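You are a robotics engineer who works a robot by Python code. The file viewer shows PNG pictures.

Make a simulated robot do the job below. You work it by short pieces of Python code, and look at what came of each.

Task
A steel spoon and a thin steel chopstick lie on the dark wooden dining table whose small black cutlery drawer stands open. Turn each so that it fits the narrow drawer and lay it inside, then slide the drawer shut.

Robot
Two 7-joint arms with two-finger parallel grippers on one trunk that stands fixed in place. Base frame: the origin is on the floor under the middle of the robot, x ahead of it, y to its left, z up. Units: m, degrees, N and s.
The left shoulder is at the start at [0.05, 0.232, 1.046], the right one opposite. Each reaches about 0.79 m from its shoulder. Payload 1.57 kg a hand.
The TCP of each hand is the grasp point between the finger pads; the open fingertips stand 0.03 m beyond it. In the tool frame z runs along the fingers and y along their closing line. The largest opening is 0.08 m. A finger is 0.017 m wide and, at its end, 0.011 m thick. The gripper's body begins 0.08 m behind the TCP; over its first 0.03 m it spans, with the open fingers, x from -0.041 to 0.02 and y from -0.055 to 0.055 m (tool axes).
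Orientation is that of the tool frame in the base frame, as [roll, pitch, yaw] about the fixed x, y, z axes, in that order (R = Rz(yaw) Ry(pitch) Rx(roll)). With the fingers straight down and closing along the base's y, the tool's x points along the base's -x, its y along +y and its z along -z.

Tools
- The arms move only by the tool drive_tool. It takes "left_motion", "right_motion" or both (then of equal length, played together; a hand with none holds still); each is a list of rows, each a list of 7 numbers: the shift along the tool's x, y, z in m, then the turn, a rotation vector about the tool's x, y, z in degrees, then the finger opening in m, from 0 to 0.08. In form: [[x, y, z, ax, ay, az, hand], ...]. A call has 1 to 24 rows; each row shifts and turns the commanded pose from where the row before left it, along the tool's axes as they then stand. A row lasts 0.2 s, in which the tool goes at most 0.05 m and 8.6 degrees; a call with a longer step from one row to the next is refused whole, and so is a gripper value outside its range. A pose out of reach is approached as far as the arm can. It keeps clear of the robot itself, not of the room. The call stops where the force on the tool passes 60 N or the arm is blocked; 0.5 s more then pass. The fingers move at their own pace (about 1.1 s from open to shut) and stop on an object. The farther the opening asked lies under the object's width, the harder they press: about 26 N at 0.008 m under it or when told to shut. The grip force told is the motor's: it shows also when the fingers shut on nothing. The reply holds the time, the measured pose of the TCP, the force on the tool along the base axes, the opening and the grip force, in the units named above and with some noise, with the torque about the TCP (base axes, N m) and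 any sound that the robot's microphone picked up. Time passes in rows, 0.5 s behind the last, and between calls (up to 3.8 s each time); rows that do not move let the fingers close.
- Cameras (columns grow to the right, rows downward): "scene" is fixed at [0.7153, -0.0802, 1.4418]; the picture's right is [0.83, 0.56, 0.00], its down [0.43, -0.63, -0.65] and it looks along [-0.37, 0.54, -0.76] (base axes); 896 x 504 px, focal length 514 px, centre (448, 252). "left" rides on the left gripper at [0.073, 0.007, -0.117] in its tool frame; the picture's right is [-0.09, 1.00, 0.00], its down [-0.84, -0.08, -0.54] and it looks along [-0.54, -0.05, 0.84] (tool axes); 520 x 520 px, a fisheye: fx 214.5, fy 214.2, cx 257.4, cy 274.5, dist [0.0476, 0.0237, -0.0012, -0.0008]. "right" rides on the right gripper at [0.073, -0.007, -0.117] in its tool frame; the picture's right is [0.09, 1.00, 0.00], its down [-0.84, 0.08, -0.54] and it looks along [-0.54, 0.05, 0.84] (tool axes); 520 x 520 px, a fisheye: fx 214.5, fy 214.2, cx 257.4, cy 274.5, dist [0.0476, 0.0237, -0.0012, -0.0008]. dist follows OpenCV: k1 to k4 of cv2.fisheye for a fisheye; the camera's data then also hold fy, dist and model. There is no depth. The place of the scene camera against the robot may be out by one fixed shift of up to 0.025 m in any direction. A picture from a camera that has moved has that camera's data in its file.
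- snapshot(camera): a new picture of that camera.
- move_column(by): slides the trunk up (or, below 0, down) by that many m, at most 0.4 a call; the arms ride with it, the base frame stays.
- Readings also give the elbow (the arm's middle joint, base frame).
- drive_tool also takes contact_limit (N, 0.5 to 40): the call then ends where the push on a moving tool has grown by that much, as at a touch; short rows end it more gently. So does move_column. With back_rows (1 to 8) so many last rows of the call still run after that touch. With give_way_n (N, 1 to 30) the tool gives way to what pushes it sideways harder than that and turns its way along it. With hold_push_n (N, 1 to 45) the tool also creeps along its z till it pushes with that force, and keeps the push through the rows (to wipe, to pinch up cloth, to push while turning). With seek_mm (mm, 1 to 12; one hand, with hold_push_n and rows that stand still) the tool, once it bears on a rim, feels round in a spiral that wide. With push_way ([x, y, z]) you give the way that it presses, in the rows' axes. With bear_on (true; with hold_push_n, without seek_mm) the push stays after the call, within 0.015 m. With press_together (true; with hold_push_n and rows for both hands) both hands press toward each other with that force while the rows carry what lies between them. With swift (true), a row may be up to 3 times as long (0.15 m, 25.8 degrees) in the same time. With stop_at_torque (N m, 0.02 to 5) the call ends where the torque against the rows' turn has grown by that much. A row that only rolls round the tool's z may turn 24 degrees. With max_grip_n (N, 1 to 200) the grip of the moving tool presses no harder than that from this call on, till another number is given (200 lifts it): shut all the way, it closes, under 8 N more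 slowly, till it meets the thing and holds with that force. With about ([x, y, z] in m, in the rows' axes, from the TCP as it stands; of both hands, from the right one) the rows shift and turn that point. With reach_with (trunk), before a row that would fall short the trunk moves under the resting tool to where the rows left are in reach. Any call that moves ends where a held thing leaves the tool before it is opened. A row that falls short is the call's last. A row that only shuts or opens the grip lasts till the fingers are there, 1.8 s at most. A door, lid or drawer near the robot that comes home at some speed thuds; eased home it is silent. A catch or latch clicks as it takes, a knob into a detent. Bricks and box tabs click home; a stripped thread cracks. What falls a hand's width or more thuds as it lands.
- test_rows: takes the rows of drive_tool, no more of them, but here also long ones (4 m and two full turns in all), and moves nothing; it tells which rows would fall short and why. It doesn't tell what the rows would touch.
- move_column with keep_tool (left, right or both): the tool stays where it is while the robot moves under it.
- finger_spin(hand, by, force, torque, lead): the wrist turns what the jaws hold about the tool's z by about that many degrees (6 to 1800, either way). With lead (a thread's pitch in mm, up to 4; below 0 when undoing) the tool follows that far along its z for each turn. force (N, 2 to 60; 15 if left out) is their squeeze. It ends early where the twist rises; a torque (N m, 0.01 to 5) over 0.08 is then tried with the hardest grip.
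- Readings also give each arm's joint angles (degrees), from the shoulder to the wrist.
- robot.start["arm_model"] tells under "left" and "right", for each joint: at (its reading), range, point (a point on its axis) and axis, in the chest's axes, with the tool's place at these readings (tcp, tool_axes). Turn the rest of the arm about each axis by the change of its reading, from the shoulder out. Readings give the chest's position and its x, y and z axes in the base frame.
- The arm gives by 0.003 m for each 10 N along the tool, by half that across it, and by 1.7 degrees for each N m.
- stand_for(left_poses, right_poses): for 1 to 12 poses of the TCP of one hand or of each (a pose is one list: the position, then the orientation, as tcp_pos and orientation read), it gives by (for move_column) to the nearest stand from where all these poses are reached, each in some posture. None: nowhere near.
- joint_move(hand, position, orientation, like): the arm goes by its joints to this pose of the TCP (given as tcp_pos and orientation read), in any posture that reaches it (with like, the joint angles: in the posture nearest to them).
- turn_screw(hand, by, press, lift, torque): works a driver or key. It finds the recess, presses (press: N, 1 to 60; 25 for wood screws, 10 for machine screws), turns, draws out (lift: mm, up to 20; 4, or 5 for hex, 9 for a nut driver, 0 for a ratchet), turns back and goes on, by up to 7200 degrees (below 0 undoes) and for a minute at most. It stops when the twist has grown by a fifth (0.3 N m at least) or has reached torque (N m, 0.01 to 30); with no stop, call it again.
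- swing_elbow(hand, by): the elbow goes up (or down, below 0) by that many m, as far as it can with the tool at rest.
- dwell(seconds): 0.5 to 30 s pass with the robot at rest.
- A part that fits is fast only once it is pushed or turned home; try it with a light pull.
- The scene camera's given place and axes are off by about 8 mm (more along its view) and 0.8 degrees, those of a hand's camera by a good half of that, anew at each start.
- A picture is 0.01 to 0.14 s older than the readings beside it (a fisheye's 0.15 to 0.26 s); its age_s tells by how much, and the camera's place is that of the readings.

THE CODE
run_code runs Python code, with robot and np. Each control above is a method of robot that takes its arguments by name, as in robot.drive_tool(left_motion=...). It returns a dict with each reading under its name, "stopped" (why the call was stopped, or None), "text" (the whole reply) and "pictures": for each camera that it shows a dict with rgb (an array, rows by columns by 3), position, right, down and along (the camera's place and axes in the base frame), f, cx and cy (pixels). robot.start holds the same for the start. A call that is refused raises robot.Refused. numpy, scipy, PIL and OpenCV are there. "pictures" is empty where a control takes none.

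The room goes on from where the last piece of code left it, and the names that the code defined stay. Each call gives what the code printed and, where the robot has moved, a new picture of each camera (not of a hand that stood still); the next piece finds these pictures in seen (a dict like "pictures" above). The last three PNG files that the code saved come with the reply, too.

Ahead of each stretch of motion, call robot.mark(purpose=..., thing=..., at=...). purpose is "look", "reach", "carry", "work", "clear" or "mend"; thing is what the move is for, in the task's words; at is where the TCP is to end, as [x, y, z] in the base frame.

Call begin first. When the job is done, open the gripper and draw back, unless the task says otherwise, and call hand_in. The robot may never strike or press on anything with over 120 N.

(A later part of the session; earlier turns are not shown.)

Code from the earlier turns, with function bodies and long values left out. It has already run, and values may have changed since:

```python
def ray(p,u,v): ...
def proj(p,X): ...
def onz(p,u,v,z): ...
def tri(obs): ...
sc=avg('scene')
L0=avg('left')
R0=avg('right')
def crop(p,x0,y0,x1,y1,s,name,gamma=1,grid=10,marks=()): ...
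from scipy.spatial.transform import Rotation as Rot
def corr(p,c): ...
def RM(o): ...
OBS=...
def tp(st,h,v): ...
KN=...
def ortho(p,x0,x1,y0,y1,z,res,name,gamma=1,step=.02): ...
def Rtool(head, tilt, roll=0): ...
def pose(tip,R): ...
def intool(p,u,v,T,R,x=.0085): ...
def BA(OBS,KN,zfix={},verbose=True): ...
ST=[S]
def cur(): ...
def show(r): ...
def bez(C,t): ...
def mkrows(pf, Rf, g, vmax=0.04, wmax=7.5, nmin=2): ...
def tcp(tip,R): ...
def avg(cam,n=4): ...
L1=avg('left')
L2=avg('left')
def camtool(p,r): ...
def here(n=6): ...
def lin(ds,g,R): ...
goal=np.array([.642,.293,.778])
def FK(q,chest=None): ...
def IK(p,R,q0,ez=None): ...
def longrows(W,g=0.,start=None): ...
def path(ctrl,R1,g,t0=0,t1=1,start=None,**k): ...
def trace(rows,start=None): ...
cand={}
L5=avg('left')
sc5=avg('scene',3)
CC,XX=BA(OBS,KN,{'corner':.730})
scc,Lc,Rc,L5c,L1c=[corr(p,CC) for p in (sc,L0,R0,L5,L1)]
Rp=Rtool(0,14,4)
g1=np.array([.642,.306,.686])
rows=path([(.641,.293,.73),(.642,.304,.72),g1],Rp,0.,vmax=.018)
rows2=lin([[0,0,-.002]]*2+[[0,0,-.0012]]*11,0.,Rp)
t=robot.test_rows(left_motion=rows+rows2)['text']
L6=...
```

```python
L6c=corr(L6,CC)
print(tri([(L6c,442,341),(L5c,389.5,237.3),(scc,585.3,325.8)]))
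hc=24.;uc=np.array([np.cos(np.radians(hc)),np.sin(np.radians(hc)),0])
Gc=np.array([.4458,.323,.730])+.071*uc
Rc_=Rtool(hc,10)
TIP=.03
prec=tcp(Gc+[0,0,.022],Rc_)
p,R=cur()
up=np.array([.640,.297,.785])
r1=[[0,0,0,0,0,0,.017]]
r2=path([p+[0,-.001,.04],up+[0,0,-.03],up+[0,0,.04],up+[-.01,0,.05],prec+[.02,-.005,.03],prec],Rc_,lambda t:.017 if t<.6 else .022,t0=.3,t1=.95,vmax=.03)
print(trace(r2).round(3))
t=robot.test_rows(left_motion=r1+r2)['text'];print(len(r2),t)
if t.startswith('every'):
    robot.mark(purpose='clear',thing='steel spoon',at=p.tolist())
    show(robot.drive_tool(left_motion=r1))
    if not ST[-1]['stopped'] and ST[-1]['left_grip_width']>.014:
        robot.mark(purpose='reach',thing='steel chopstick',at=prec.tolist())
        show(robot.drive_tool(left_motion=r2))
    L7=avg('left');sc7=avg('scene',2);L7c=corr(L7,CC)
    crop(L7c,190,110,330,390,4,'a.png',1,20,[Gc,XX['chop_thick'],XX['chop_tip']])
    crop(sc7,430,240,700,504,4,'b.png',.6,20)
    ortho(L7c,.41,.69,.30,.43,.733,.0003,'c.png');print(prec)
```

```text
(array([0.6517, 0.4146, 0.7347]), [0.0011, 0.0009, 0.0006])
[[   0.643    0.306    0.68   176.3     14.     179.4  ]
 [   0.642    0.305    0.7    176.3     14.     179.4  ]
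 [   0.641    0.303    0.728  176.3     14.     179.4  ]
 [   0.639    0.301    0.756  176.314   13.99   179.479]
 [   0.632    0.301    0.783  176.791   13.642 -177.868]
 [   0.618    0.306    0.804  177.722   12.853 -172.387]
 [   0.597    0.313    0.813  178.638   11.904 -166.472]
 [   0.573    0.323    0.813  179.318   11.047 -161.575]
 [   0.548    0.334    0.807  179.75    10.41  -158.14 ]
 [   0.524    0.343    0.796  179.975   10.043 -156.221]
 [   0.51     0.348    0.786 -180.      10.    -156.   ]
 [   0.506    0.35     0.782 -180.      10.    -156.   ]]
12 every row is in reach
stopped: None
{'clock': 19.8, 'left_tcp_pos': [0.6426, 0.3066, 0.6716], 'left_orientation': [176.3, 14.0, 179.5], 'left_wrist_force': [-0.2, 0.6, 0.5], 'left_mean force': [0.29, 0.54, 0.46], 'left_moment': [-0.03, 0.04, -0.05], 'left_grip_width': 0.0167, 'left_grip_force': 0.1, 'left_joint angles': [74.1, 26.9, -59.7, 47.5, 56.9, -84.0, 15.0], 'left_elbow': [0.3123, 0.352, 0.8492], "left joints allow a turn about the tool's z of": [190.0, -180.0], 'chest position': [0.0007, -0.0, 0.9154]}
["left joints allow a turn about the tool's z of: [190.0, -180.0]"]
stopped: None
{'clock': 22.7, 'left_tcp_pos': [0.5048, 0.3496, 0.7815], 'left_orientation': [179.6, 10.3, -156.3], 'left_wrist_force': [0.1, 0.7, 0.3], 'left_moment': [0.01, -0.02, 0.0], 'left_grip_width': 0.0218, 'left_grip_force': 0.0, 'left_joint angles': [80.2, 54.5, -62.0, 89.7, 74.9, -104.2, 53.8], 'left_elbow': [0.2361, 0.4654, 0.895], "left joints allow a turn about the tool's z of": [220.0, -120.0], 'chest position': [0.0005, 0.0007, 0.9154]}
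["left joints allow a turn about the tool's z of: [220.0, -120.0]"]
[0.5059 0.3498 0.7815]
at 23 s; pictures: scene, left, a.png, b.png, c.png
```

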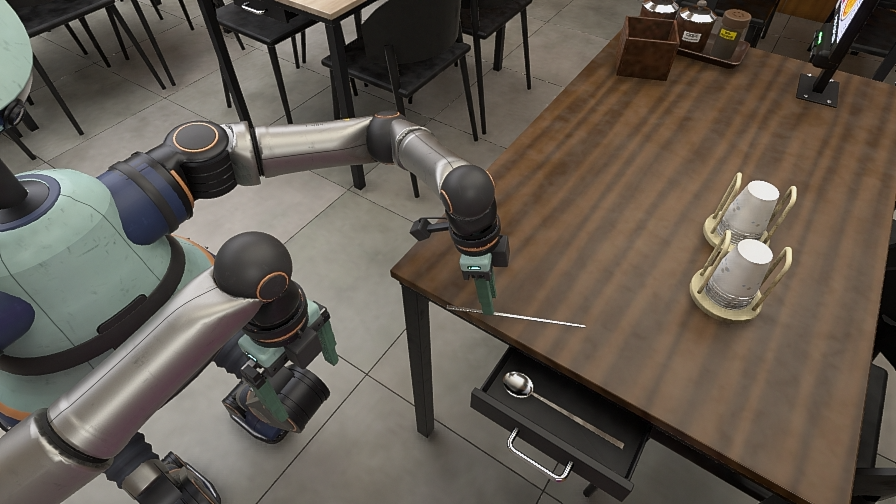

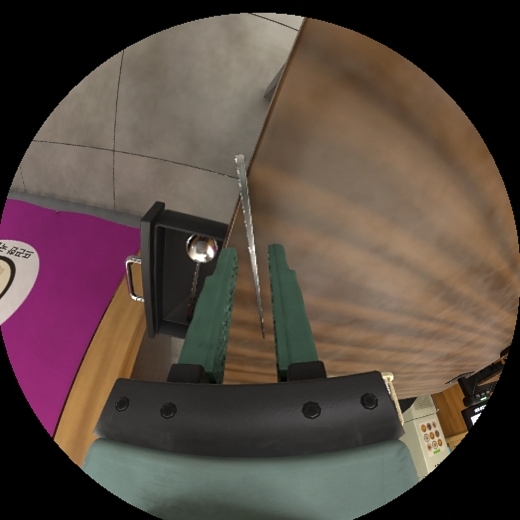

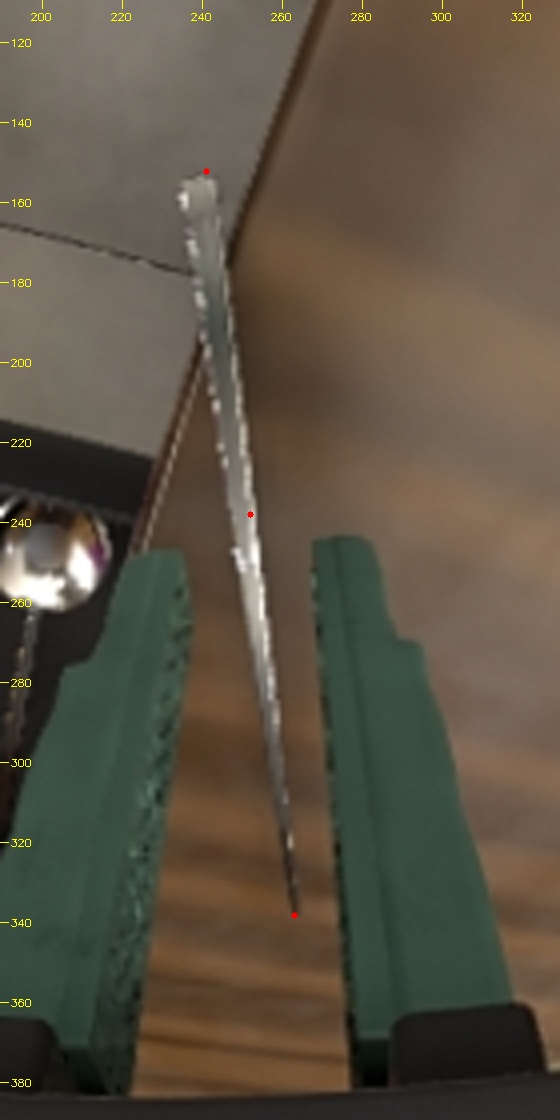

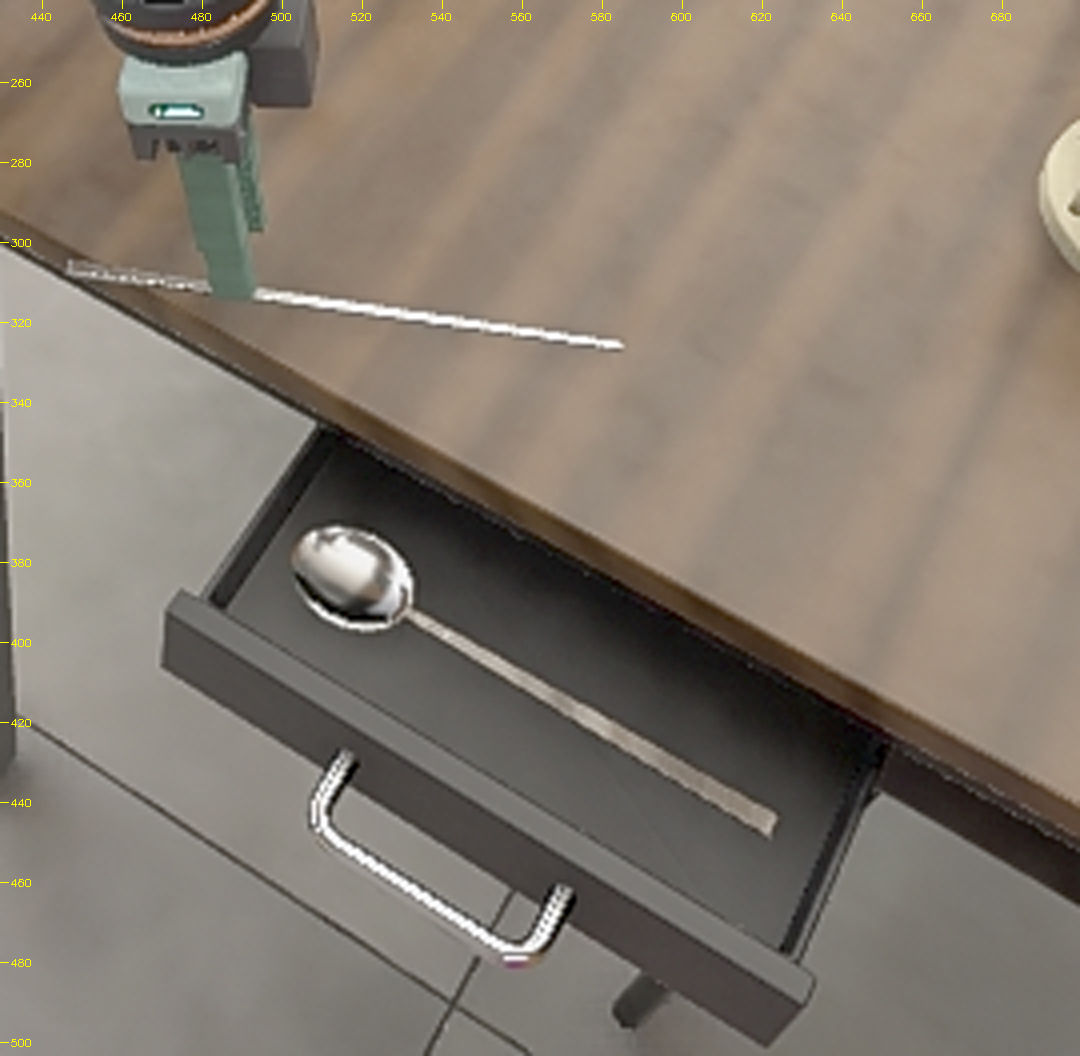

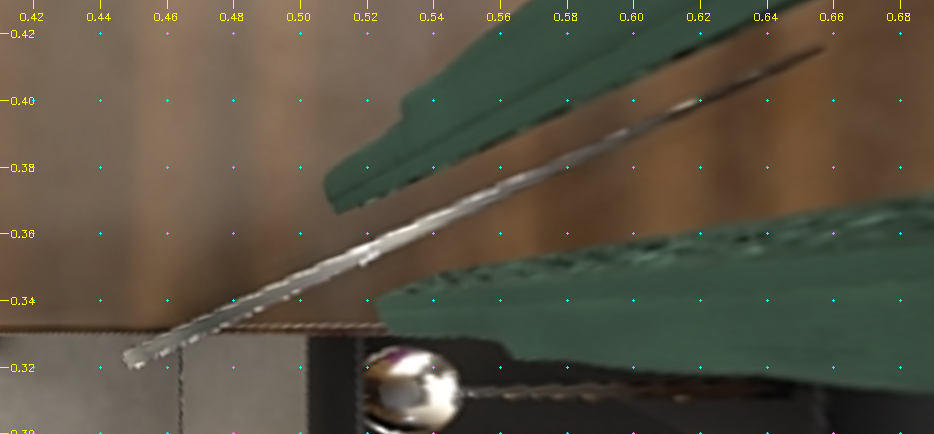

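```python
p,R=cur()
lat=R[:,1]*-.0015
dz=p[2]-.765
ds=[lat/3+[0,0,-dz/3]]*3+[[0,0,-.0015]]+[[0,0,-.001]]*8
rows=lin(ds,.018,R)
w=Rot.from_matrix(R.T@Rc_).as_rotvec(degrees=True)
for r in rows[:3]: r[3:6]=[float(x) for x in w/3]
robot.mark(purpose='reach',thing='steel chopstick',at=[.5054,.3482,.7605])
show(robot.drive_tool(left_motion=rows,contact_limit=3))
L8=avg('left',2)
if ST[-1]['stopped'] and ST[-1]['left_tcp_pos'][2]<.763:
    show(robot.drive_tool(left_motion=[[0,0,0,0,0,0,0],[0,0,0,0,0,0,0]]))
L9=avg('left',3)
crop(L8,190,130,330,390,4,'a.png',1,20);crop(L9,190,130,330,390,4,'b.png',1,20)
```

```text
stopped: stopped in row 10 (left hand): the force on the tool changed by as much as was asked; the commanded pose now lies on the row's line, as far along as the tool got
{'clock': 25.3, 'left_tcp_pos': [0.5056, 0.3477, 0.7615], 'left_orientation': [-179.7, 9.8, -156.3], 'left_wrist_force': [0.1, -0.1, -0.3], 'left_moment': [0.03, 0.01, 0.01], 'left_grip_width': 0.0181, 'left_grip_force': 0.1, 'left_joint angles': [77.5, 54.8, -62.2, 90.0, 74.4, -101.5, 54.1], 'left_elbow': [0.2322, 0.467, 0.8872], "left joints allow a turn about the tool's z of": [220.0, -120.0], 'chest position': [0.0005, 0.0007, 0.9153]}
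["left joints allow a turn about the tool's z of: [220.0, -120.0]", "stopped in row 10 (left hand): the force on the tool changed by as much as was asked; the commanded pose now lies on the row's line, as far along as the tool got"]
stopped: None
{'clock': 26.2, 'left_tcp_pos': [0.5056, 0.3476, 0.7614], 'left_orientation': [-179.7, 9.8, -156.3], 'left_wrist_force': [-0.4, 0.4, 0.6], 'left_mean force': [0.02, 0.04, 0.26], 'left_moment': [0.01, 0.02, 0.0], 'left_grip_width': 0.0045, 'left_grip_force': 26.3, 'left_joint angles': [77.5, 54.8, -62.2, 90.1, 74.4, -101.5, 54.1], 'left_elbow': [0.2322, 0.467, 0.8872], "left joints allow a turn about the tool's z of": [220.0, -120.0], 'chest position': [0.0005, 0.0007, 0.9154]}
["left joints allow a turn about the tool's z of: [220.0, -120.0]"]
at 26 s; pictures: scene, left, a.png, b.png
```

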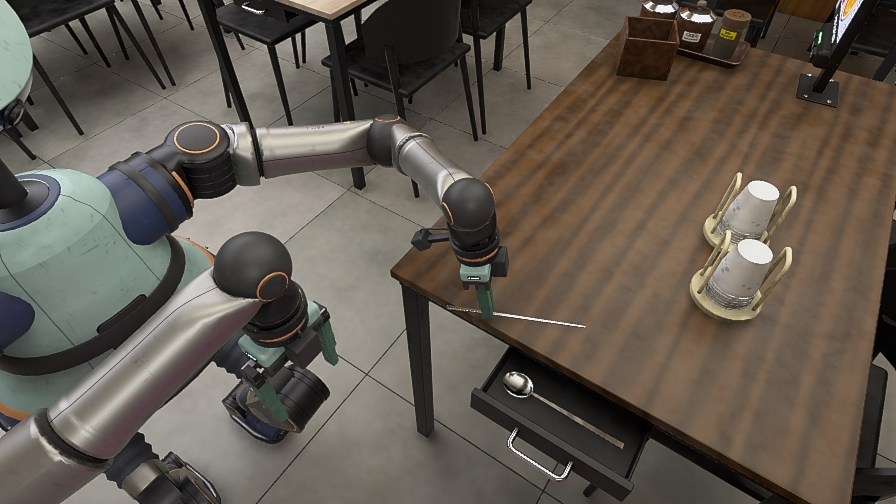

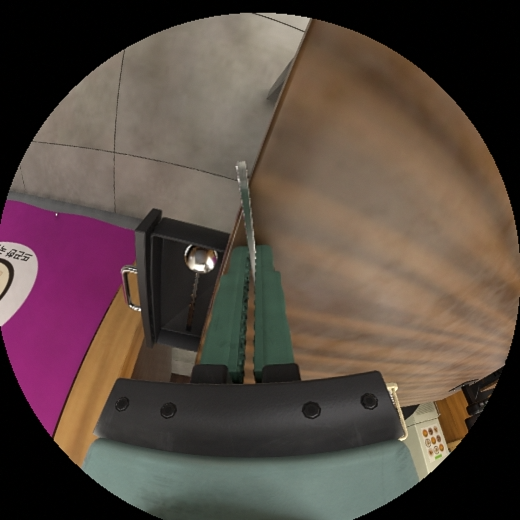

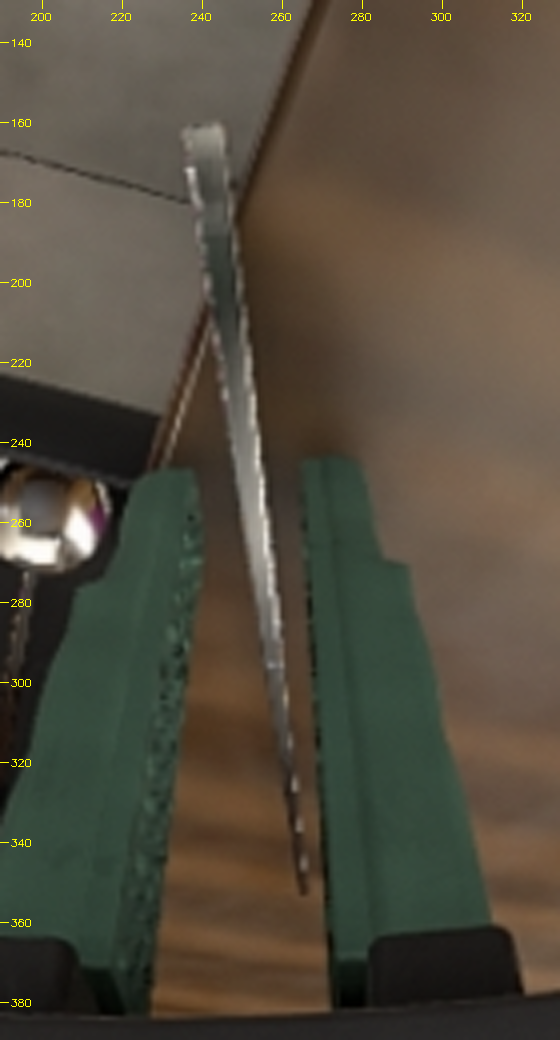

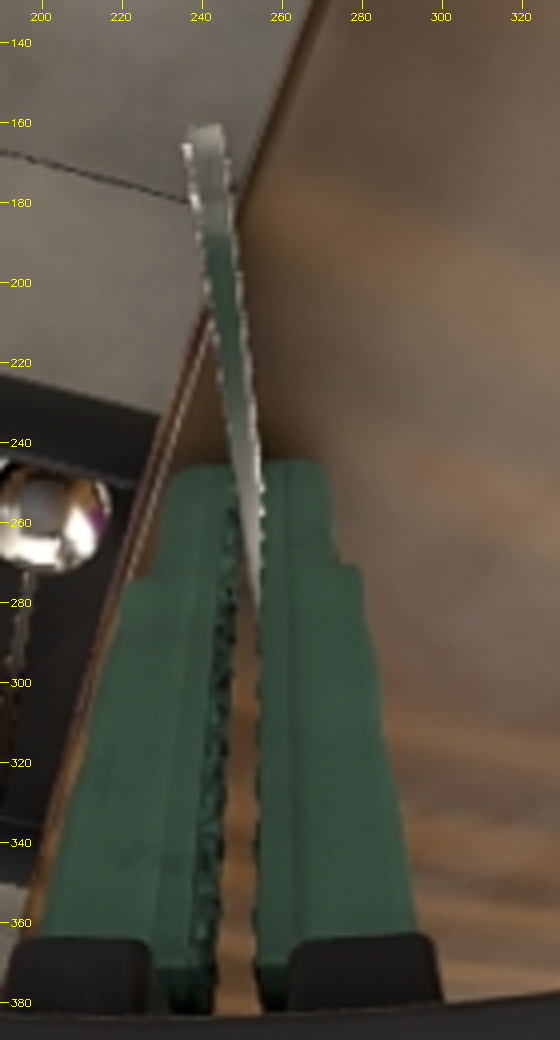

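```python
p,R=cur()
thT=R.T@(onz(corr(L9,CC),240.3,161,.733)-p);tipT=R.T@(np.array([.652,.4145,.733])-p);print(thT,tipT,np.linalg.norm(thT-tipT))
gc=np.array([.631,.278,.722])
rows=path([p+[0,0,.06],p+[.05,-.04,.05],gc+[-.01,0,.10],gc+[0,0,.06],gc],Rtool(0,10),0.,t0=.05,t1=.72,vmax=.028,wmax=6)
tr=trace(rows)
for a in tr: print(a[:3].round(3),(a[:3]+RM(a[3:])@tipT).round(3),(a[:3]+RM(a[3:])@thT).round(3))
t=robot.test_rows(left_motion=rows+lin([[0,0,-.05]],0.,Rtool(0,10)))['text'];print(len(rows),t)
if t.startswith('every'):
    robot.mark(purpose='carry',thing='steel chopstick',at=gc.tolist())
    show(robot.drive_tool(left_motion=rows))
    L10=avg('left');sc10=avg('scene',3);L10c=corr(L10,CC);p,R=cur()
    crop(L10c,130,90,380,390,4,'a.png',.5,20,[p+R@thT])
    crop(corr(sc10,CC),450,310,680,504,5,'b.png',.6,20,[p+R@thT,p+R@tipT])
    print(p+R@thT,p+R@tipT)
```

```text
[ 0.0681 -0.0018  0.0171] [-0.1538  0.0027  0.0554] 0.2252219304657847
[0.506 0.347 0.769] [0.652 0.414 0.741] [0.448 0.32  0.741]
[0.511 0.343 0.788] [0.659 0.409 0.759] [0.453 0.316 0.759]
[0.528 0.331 0.803] [0.68  0.387 0.775] [0.468 0.309 0.774]
[0.548 0.319 0.808] [0.703 0.361 0.78 ] [0.486 0.302 0.78 ]
[0.568 0.308 0.809] [0.726 0.336 0.781] [0.504 0.296 0.781]
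[0.588 0.297 0.805] [0.748 0.311 0.778] [0.524 0.29  0.777]
[0.609 0.286 0.794] [0.77  0.29  0.766] [0.545 0.284 0.766]
[0.624 0.28  0.772] [0.785 0.283 0.744] [0.56  0.278 0.744]
[0.63  0.278 0.745] [0.791 0.281 0.718] [0.566 0.276 0.717]
[0.631 0.278 0.728] [0.792 0.281 0.701] [0.567 0.276 0.7  ]
[0.631 0.278 0.722] [0.792 0.281 0.694] [0.567 0.276 0.693]
11 every row is in reach
stopped: None
{'clock': 28.8, 'left_tcp_pos': [0.6322, 0.2789, 0.7204], 'left_orientation': [179.5, 10.0, -179.8], 'left_wrist_force': [-0.3, 0.0, -1.0], 'left_moment': [0.0, -0.01, -0.01], 'left_grip_width': 0.0045, 'left_grip_force': 26.1, 'left_joint angles': [81.8, 26.0, -65.6, 47.1, 66.7, -90.5, 17.7], 'left_elbow': [0.3217, 0.3435, 0.8854], "left joints allow a turn about the tool's z of": [190.0, -160.0], 'chest position': [0.0005, 0.0007, 0.9154]}
["left joints allow a turn about the tool's z of: [190.0, -160.0]"]
[0.5681 0.2771 0.6918] [0.7932 0.2826 0.6926]
at 29 s; pictures: scene, left, a.png, b.png
```

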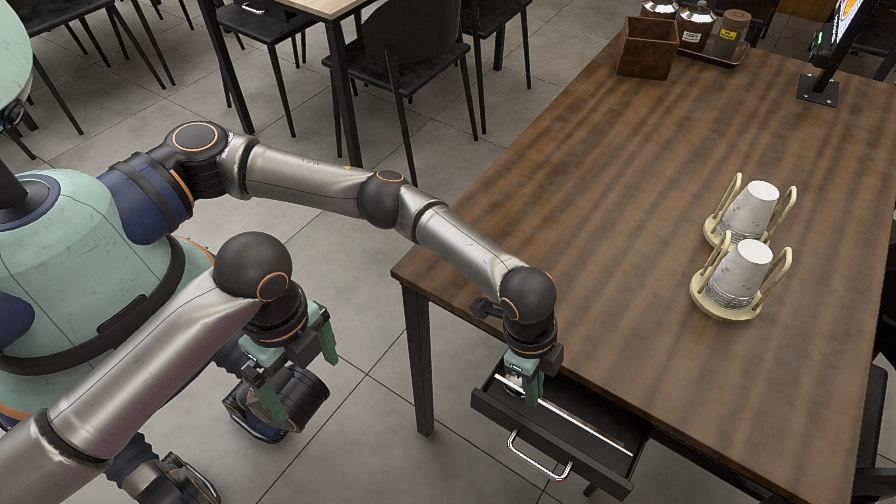

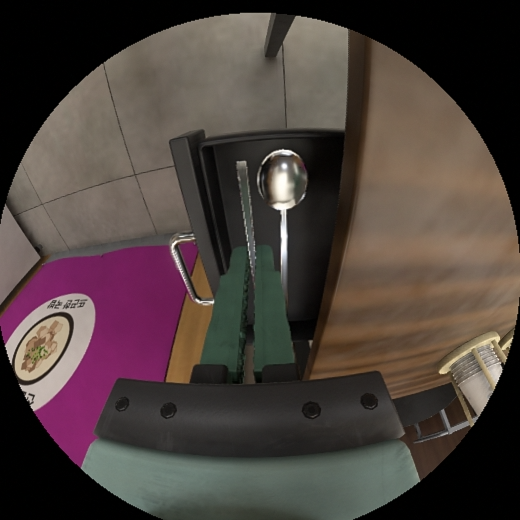

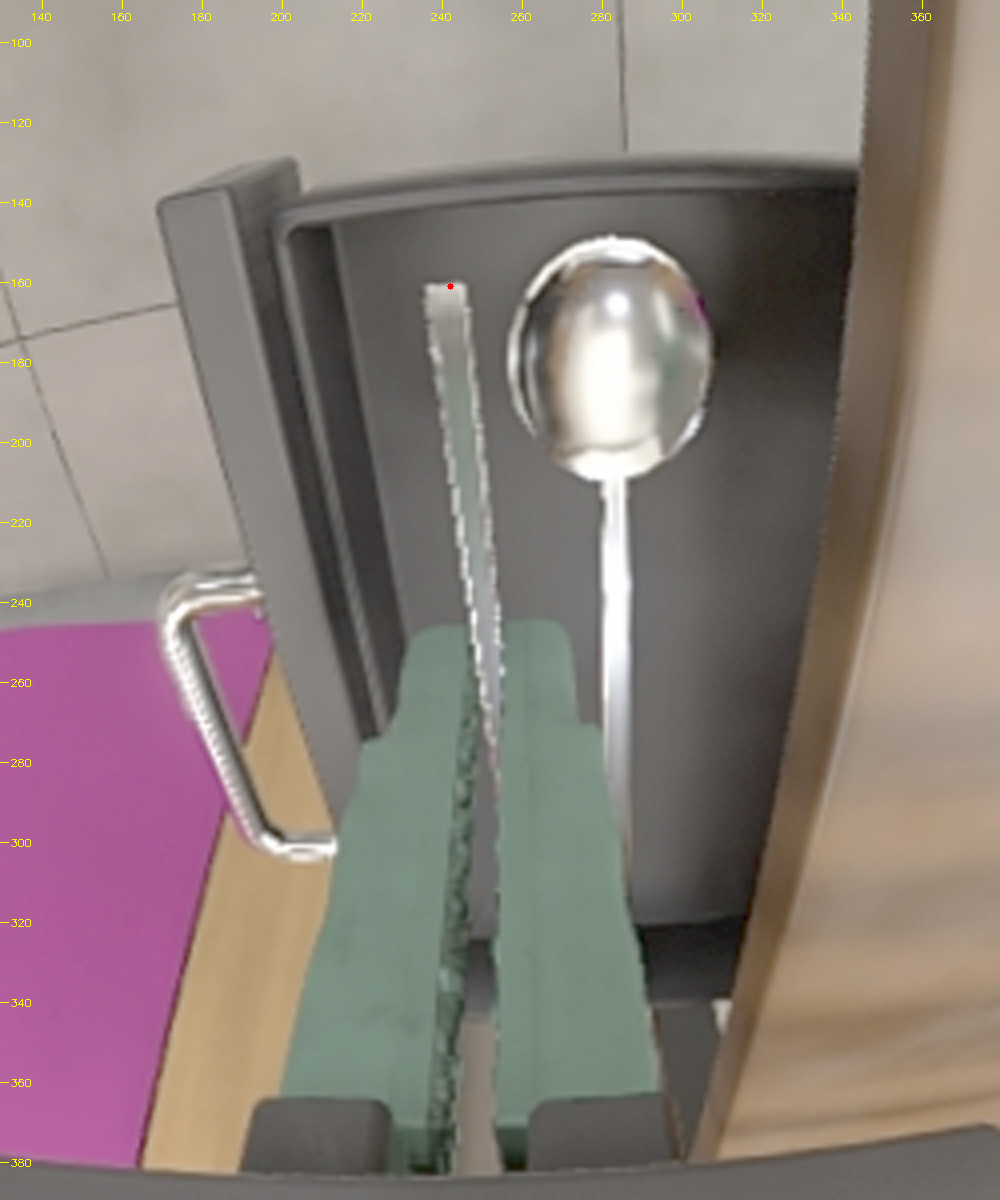

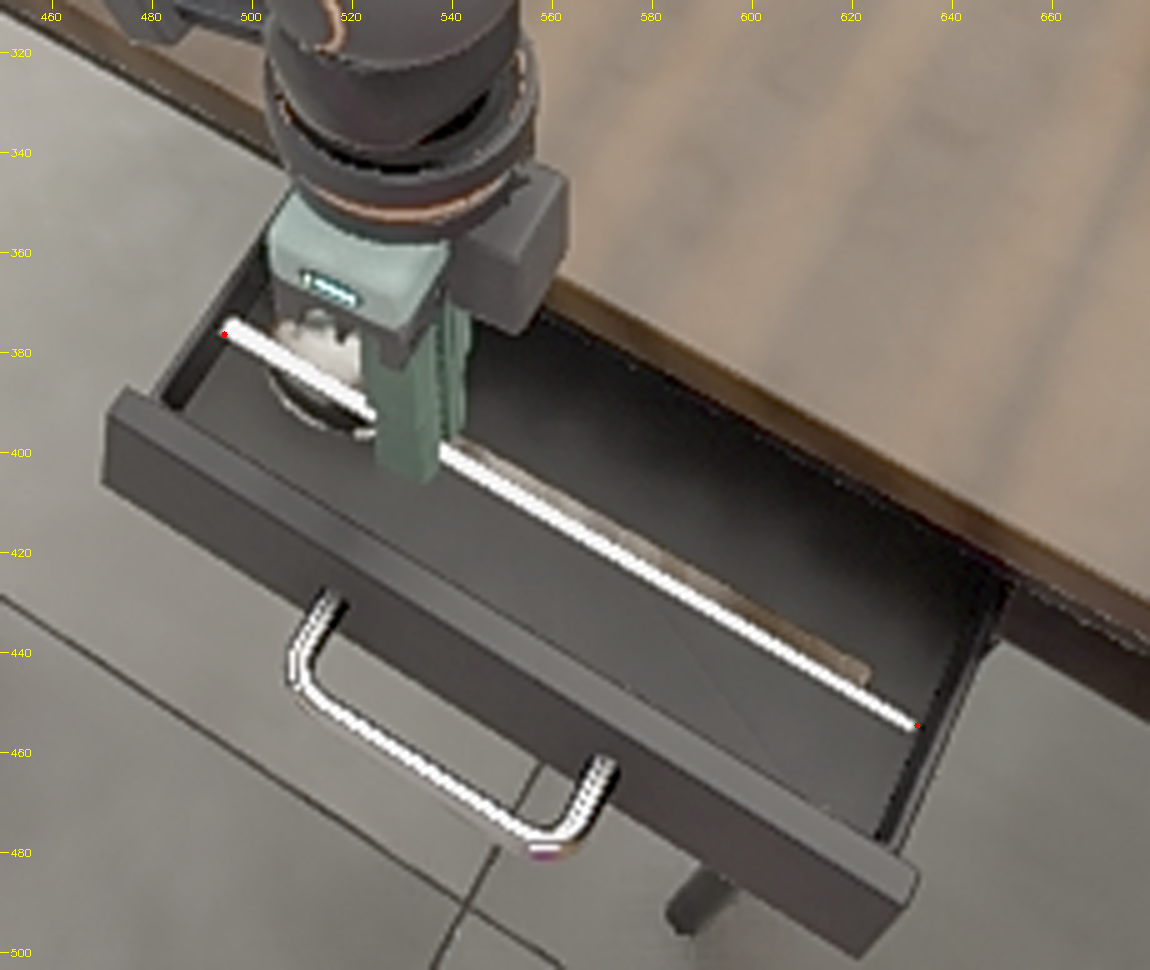

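```python
print(onz(L10c,256.5,178,.648),onz(L10c,240,140,.677),onz(L10c,222,200,.640),onz(L10c,250,342.5,.677))
p,R=cur()
ds=[[-.001/9,-.001/9,-.0047]]*9+[[0,0,-.002]]+[[0,0,-.0012]]*8
robot.mark(purpose='carry',thing='steel chopstick',at=[.631,.278,.671])
show(robot.drive_tool(left_motion=lin(ds,0.,R),contact_limit=3))
L11=avg('left',2);sc11=avg('scene',3);p,R=cur()
crop(L11,130,90,400,390,4,'a.png',.5,20)
crop(corr(sc11,CC),450,310,680,504,5,'b.png',.6,20,[p+R@thT,p+R@tipT])
crop(sc,620,400,860,504,6,'c.png',.4,10)
```

```text
[0.5927 0.2841 0.648 ] [0.5576 0.2763 0.677 ] [0.6124 0.252  0.64  ] [0.7935 0.259  0.677 ]
stopped: stopped in row 18 (left hand): the force on the tool changed by as much as was asked; the commanded pose now lies on the row's line, as far along as the tool got
{'clock': 32.9, 'left_tcp_pos': [0.631, 0.2756, 0.6709], 'left_orientation': [179.5, 10.0, -179.8], 'left_wrist_force': [0.5, -1.1, 0.4], 'left_moment': [0.01, 0.03, -0.03], 'left_grip_width': 0.0045, 'left_grip_force': 26.2, 'left_joint angles': [77.3, 26.1, -67.8, 47.0, 66.9, -84.7, 18.3], 'left_elbow': [0.3173, 0.3425, 0.8638], "left joints allow a turn about the tool's z of": [190.0, -160.0], 'chest position': [0.0002, -0.0004, 0.917]}
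["left joints allow a turn about the tool's z of: [190.0, -160.0]", "stopped in row 18 (left hand): the force on the tool changed by as much as was asked; the commanded pose now lies on the row's line, as far along as the tool got"]
at 33 s; pictures: scene, left, a.png, b.png, c.png
```

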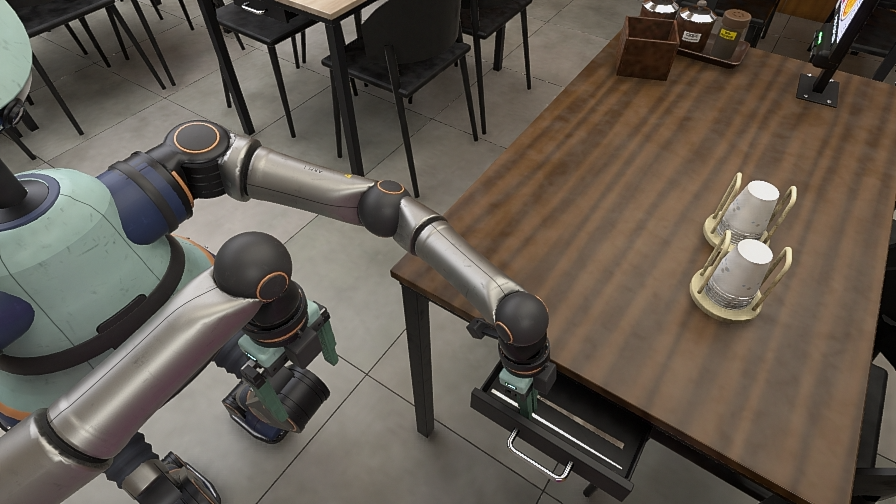

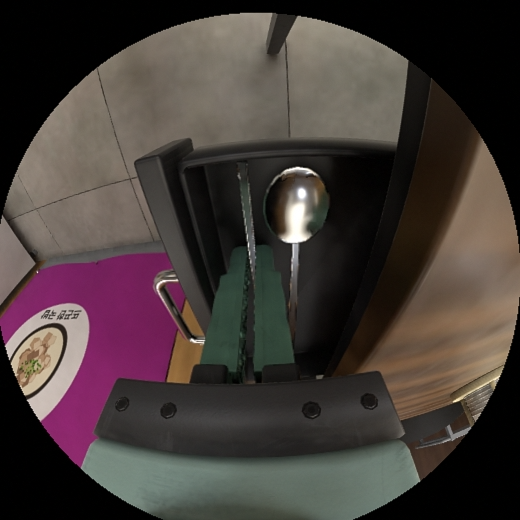

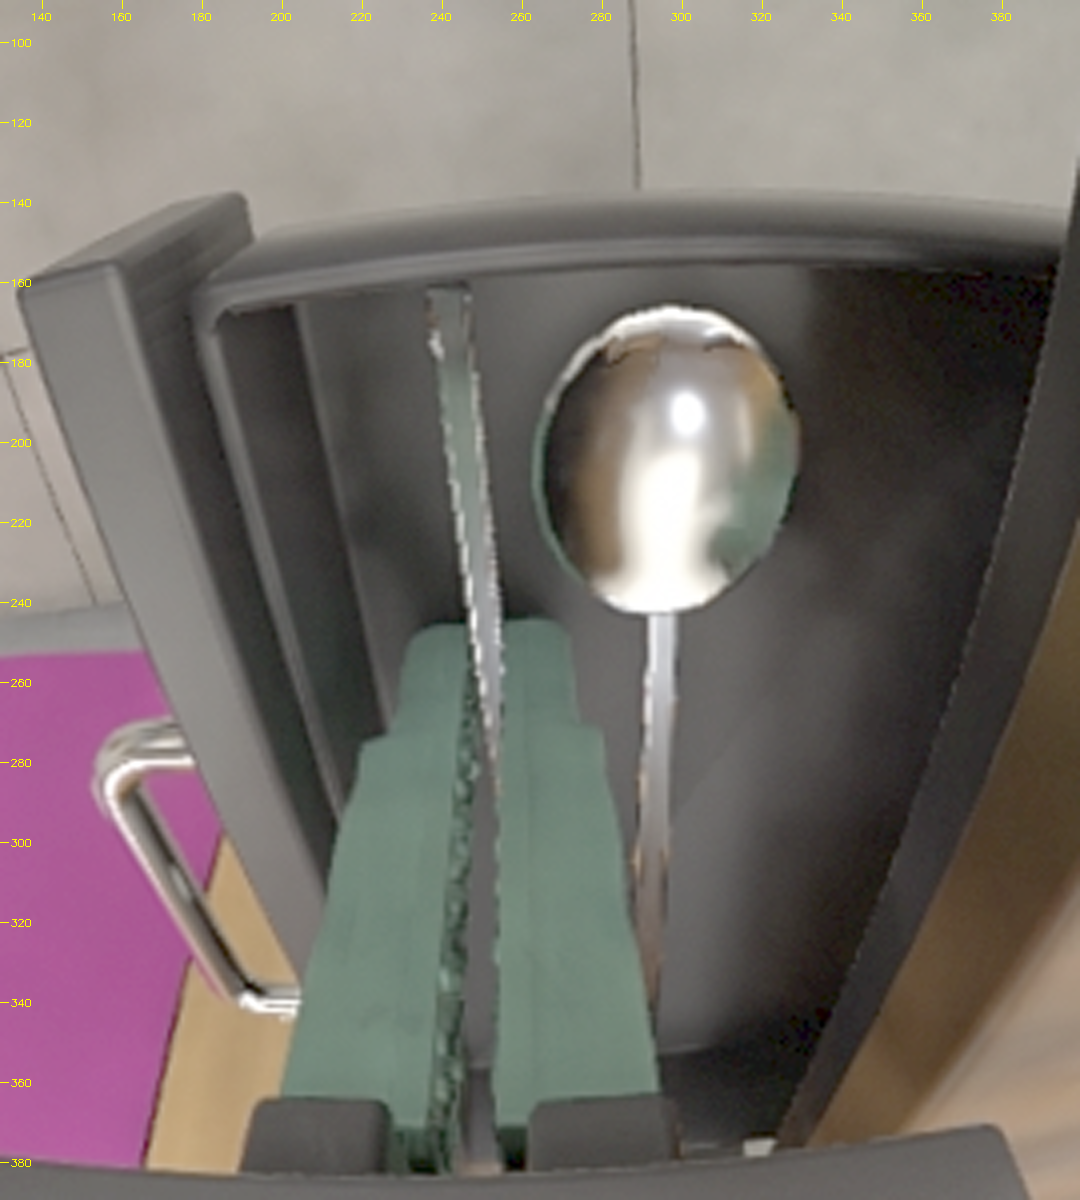

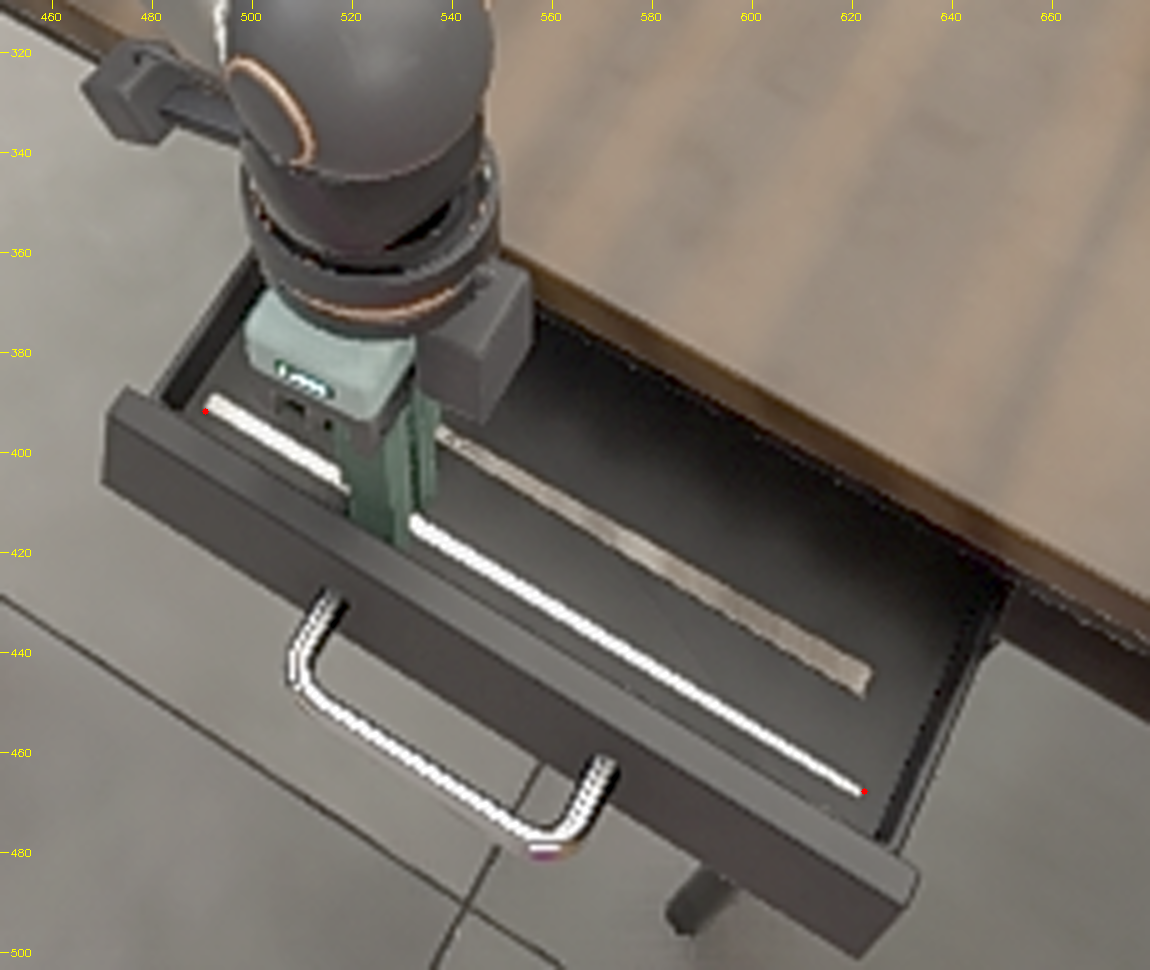

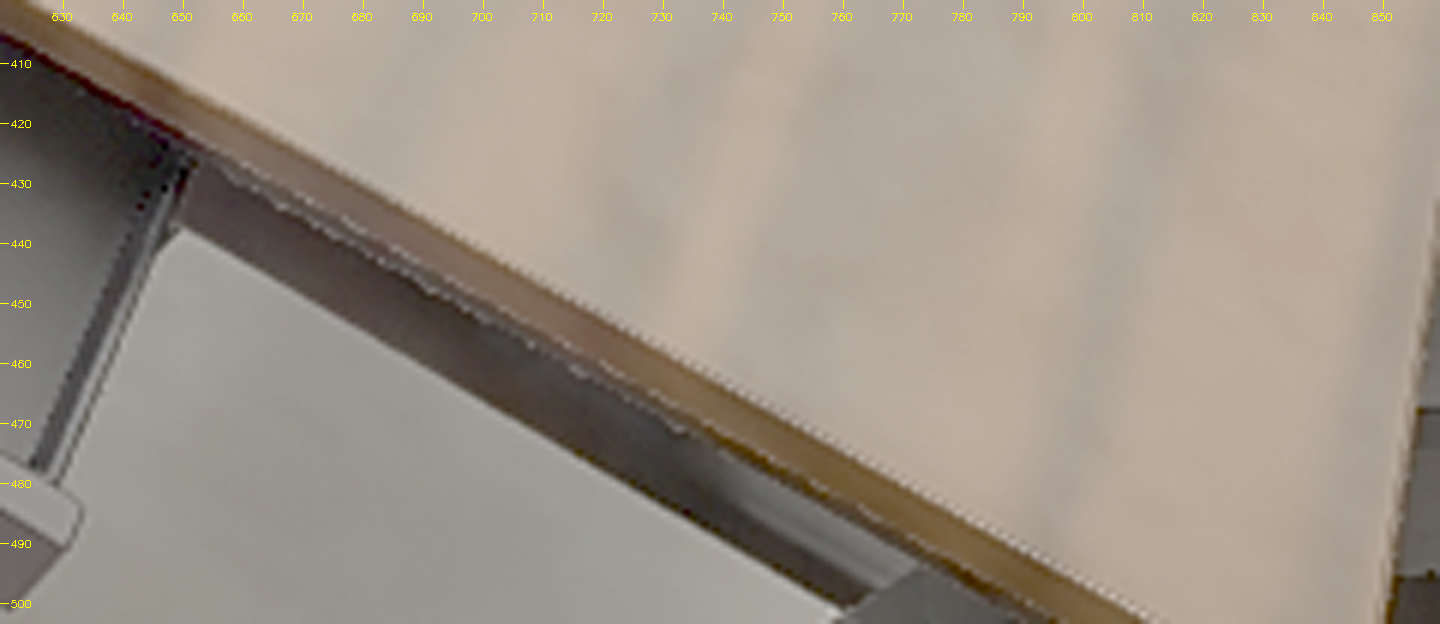

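```python
o,d=ray(scc,649.5,436.5)
for x in (.803,.806,.809): print(o+d*(x-o[0])/d[0])
p,R=cur()
Rq=Rtool(0,22,4);q0=tcp([.673,.176,.650],Rq);print(q0)
r1=[[0,0,0,0,0,0,.014]]
r2=path([p+[0,.004,.05],p+[0,.004,.10],(p+q0)/2+[0,0,.11],q0+[0,-.008,.09],q0+[0,-.004,.04],q0],Rq,lambda t:.014 if t<.45 else 0.,t0=.15,t1=.9,vmax=.028)
for a in trace(r2): print((a[:3]+RM(a[3:])@[0,0,.03]).round(3))
t=robot.test_rows(left_motion=r1+r2)['text'];print(len(r2),t)
if t.startswith('every'):
    robot.mark(purpose='clear',thing='steel chopstick',at=p.tolist())
    show(robot.drive_tool(left_motion=r1))
    if not ST[-1]['stopped'] and ST[-1]['left_grip_width']>.011:
        robot.mark(purpose='reach',thing='cutlery drawer',at=q0.tolist())
        show(robot.drive_tool(left_motion=r2))
    L12=avg('left');sc12=avg('scene',2);L12c=corr(L12,CC)
    crop(L12c,220,80,500,390,4,'a.png',.45,20)
    crop(sc12,430,280,700,504,4,'b.png',.6,20)
```

```text
[0.803  0.3186 0.6972]
[0.806  0.3324 0.6715]
[0.809  0.3463 0.6458]
[0.6618 0.1741 0.6777]
[0.636 0.276 0.649]
[0.636 0.277 0.668]
[0.638 0.273 0.694]
[0.642 0.261 0.717]
[0.65  0.239 0.731]
[0.658 0.214 0.732]
[0.666 0.192 0.72 ]
[0.671 0.179 0.699]
[0.673 0.175 0.673]
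[0.673 0.175 0.656]
[0.673 0.176 0.65 ]
11 every row is in reach
stopped: None
{'clock': 33.5, 'left_tcp_pos': [0.6309, 0.2758, 0.6709], 'left_orientation': [179.5, 9.9, -179.8], 'left_wrist_force': [-0.2, 0.6, 1.2], 'left_mean force': [-0.25, -0.03, 0.47], 'left_moment': [0.03, -0.02, 0.03], 'left_grip_width': 0.0136, 'left_grip_force': 0.0, 'left_joint angles': [77.3, 26.1, -67.8, 47.0, 66.9, -84.7, 18.3], 'left_elbow': [0.3173, 0.3425, 0.8638], "left joints allow a turn about the tool's z of": [190.0, -160.0], 'chest position': [0.0002, -0.0004, 0.9171]}
["left joints allow a turn about the tool's z of: [190.0, -160.0]"]
stopped: None
{'clock': 36.1, 'left_tcp_pos': [0.6621, 0.1755, 0.677], 'left_orientation': [176.3, 21.9, 178.5], 'left_wrist_force': [-0.2, -0.1, -0.7], 'left_moment': [0.04, 0.01, 0.01], 'left_grip_width': 0.0, 'left_grip_force': 20.4, 'left_joint angles': [77.4, 16.9, -71.8, 51.6, 56.8, -76.8, 32.8], 'left_elbow': [0.3339, 0.3002, 0.859], "left joints allow a turn about the tool's z of": [210.0, -170.0], 'chest position': [0.0002, -0.0004, 0.9169]}
["left joints allow a turn about the tool's z of: [210.0, -170.0]"]
at 36 s; pictures: scene, left, a.png, b.png
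```

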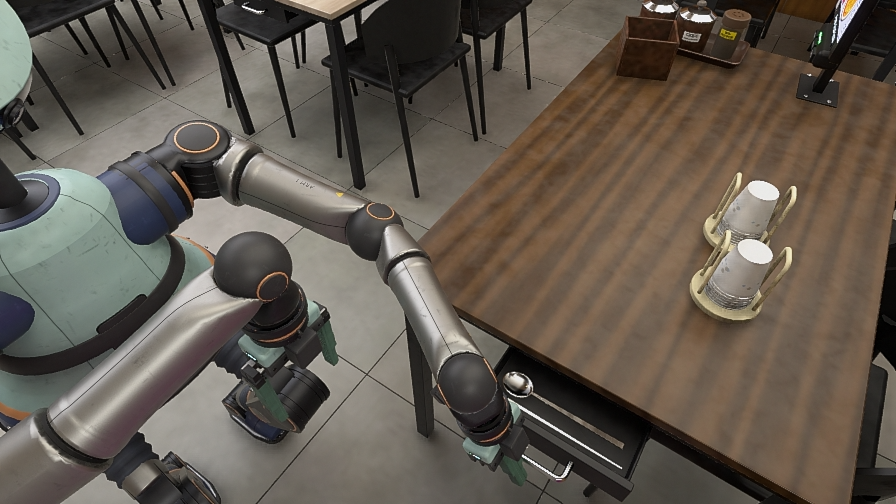

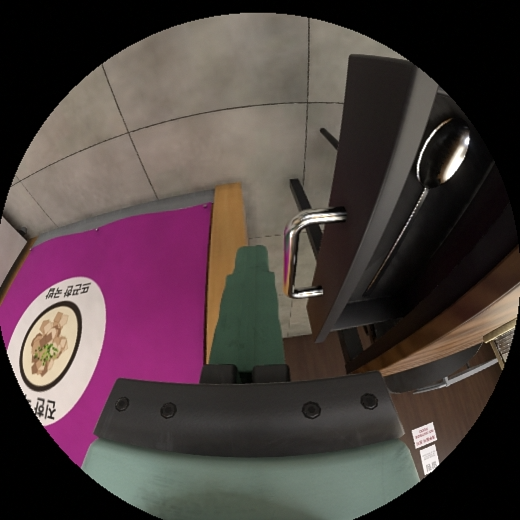

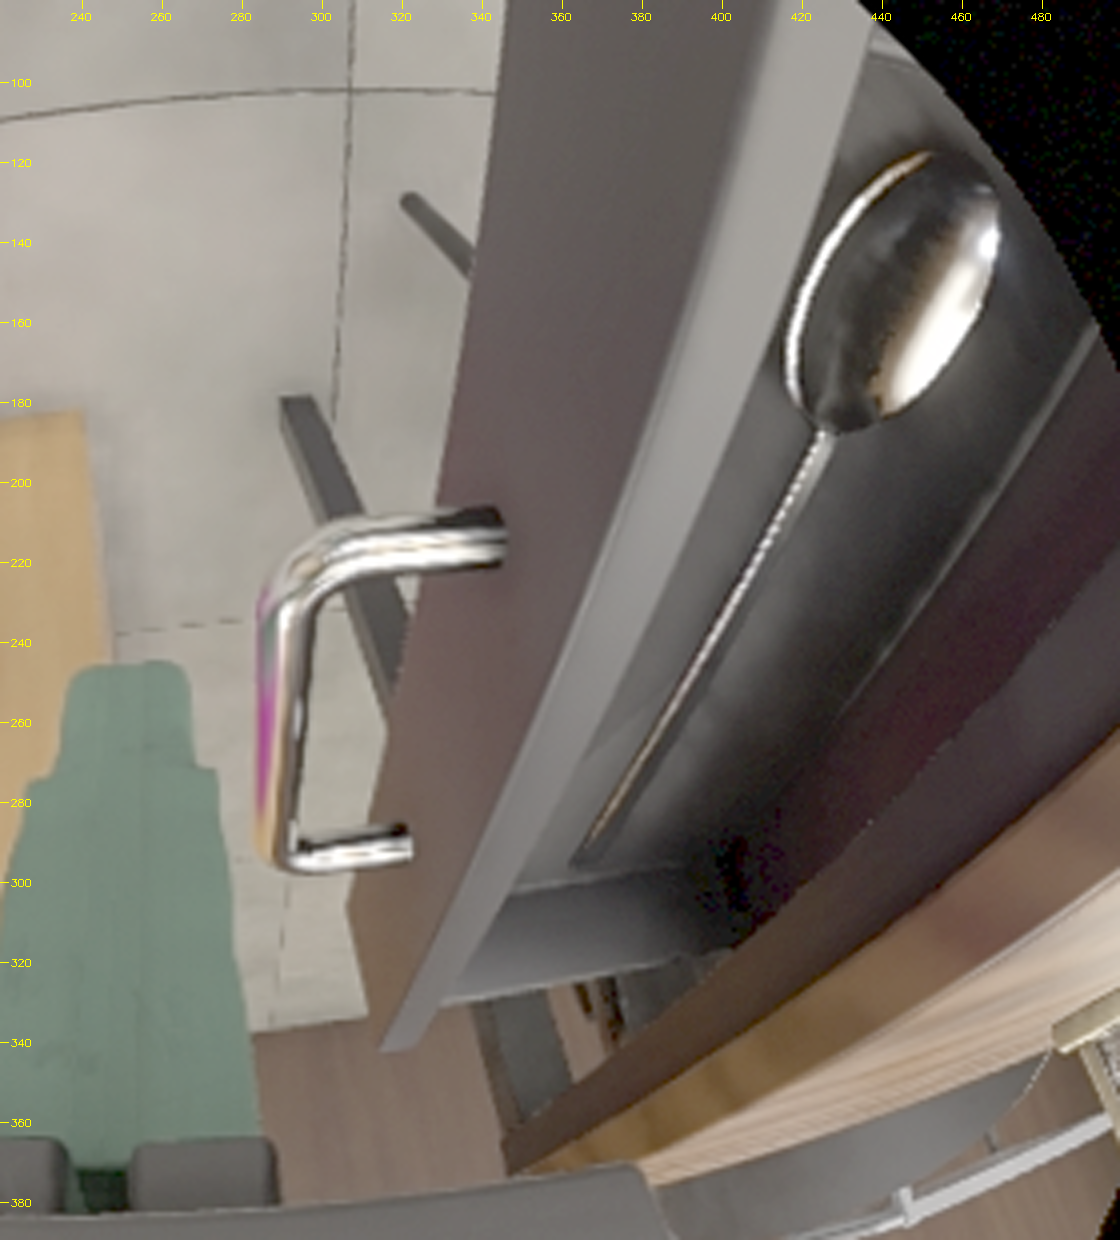

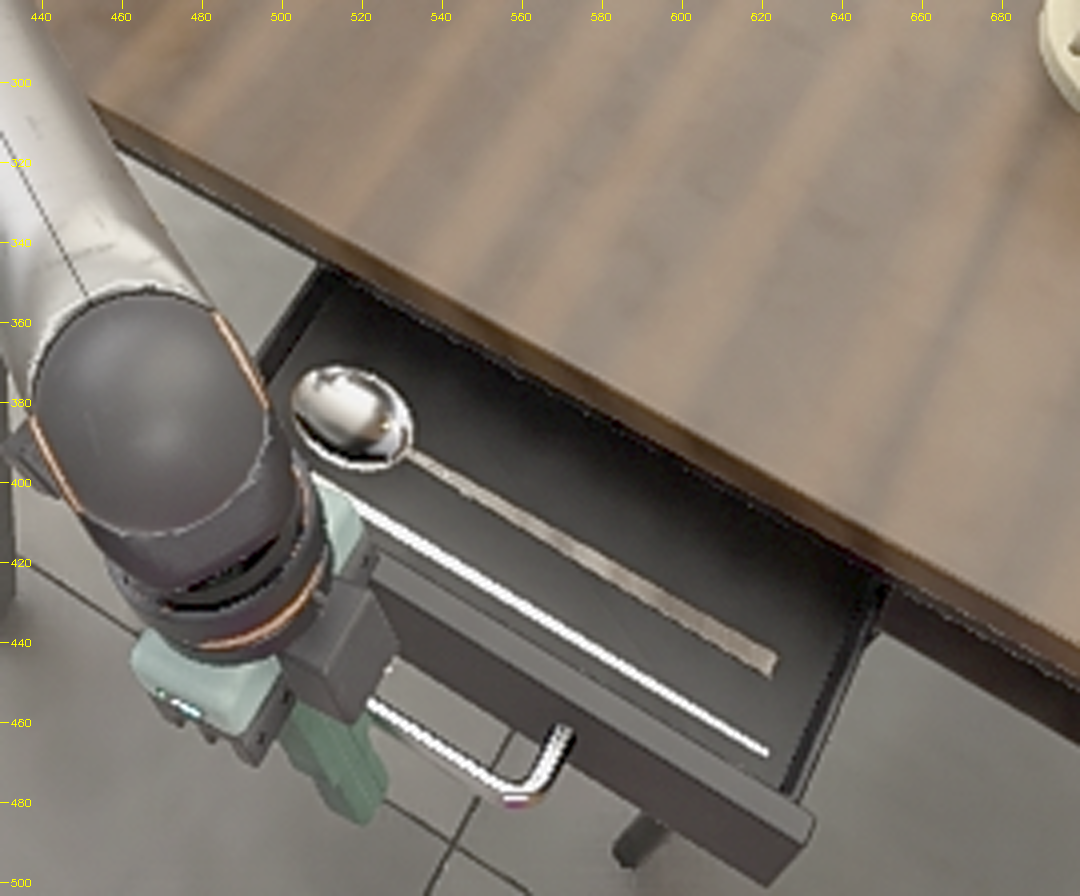

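```python
def yz(obs):
    A=[];b=[]
    for p_,u,v in obs:
        o,d=ray(p_,u,v);n=np.array([-d[2],d[1]]);n/=np.linalg.norm(n);A.append(n);b.append(n@o[1:])
    return np.linalg.lstsq(np.array(A),np.array(b),rcond=None)[0]
L11c=corr(L11,CC)
print('apron',yz([(L12c,440,283),(L11c,370,260)]),yz([(L12c,440,283),(scc,495,338.5)]))
print('table low edge',yz([(L12c,455,301),(L11c,385,260)]))
print('bar',yz([(L12c,290,260),(corr(L10,CC),182,272)]))
print('back of floor',onz(L12c,450,230,.640))
p,R=cur();tip0=p+R@[0,0,.03]
ys=list(np.linspace(tip0[1],.262,6)[1:])+list(np.arange(.2645,.311,.0025))
W=[]
for y in ys:
    u=min(1,(y-tip0[1])/(.262-tip0[1]));Rr=Rtool(0,22,4+10*u)
    W.append((tcp([tip0[0],y,tip0[2]-.003*u],Rr),Rr))
rows=longrows(W);print(len(rows),robot.test_rows(left_motion=rows)['text'])
```

```text
apron [0.343  0.6876] [0.3382 0.6896]
table low edge [0.3324 0.7125]
bar [0.2034 0.6655]
back of floor [0.6768 0.3804 0.64  ]
24 every row is in reach
at 36 s; pictures: scene
```

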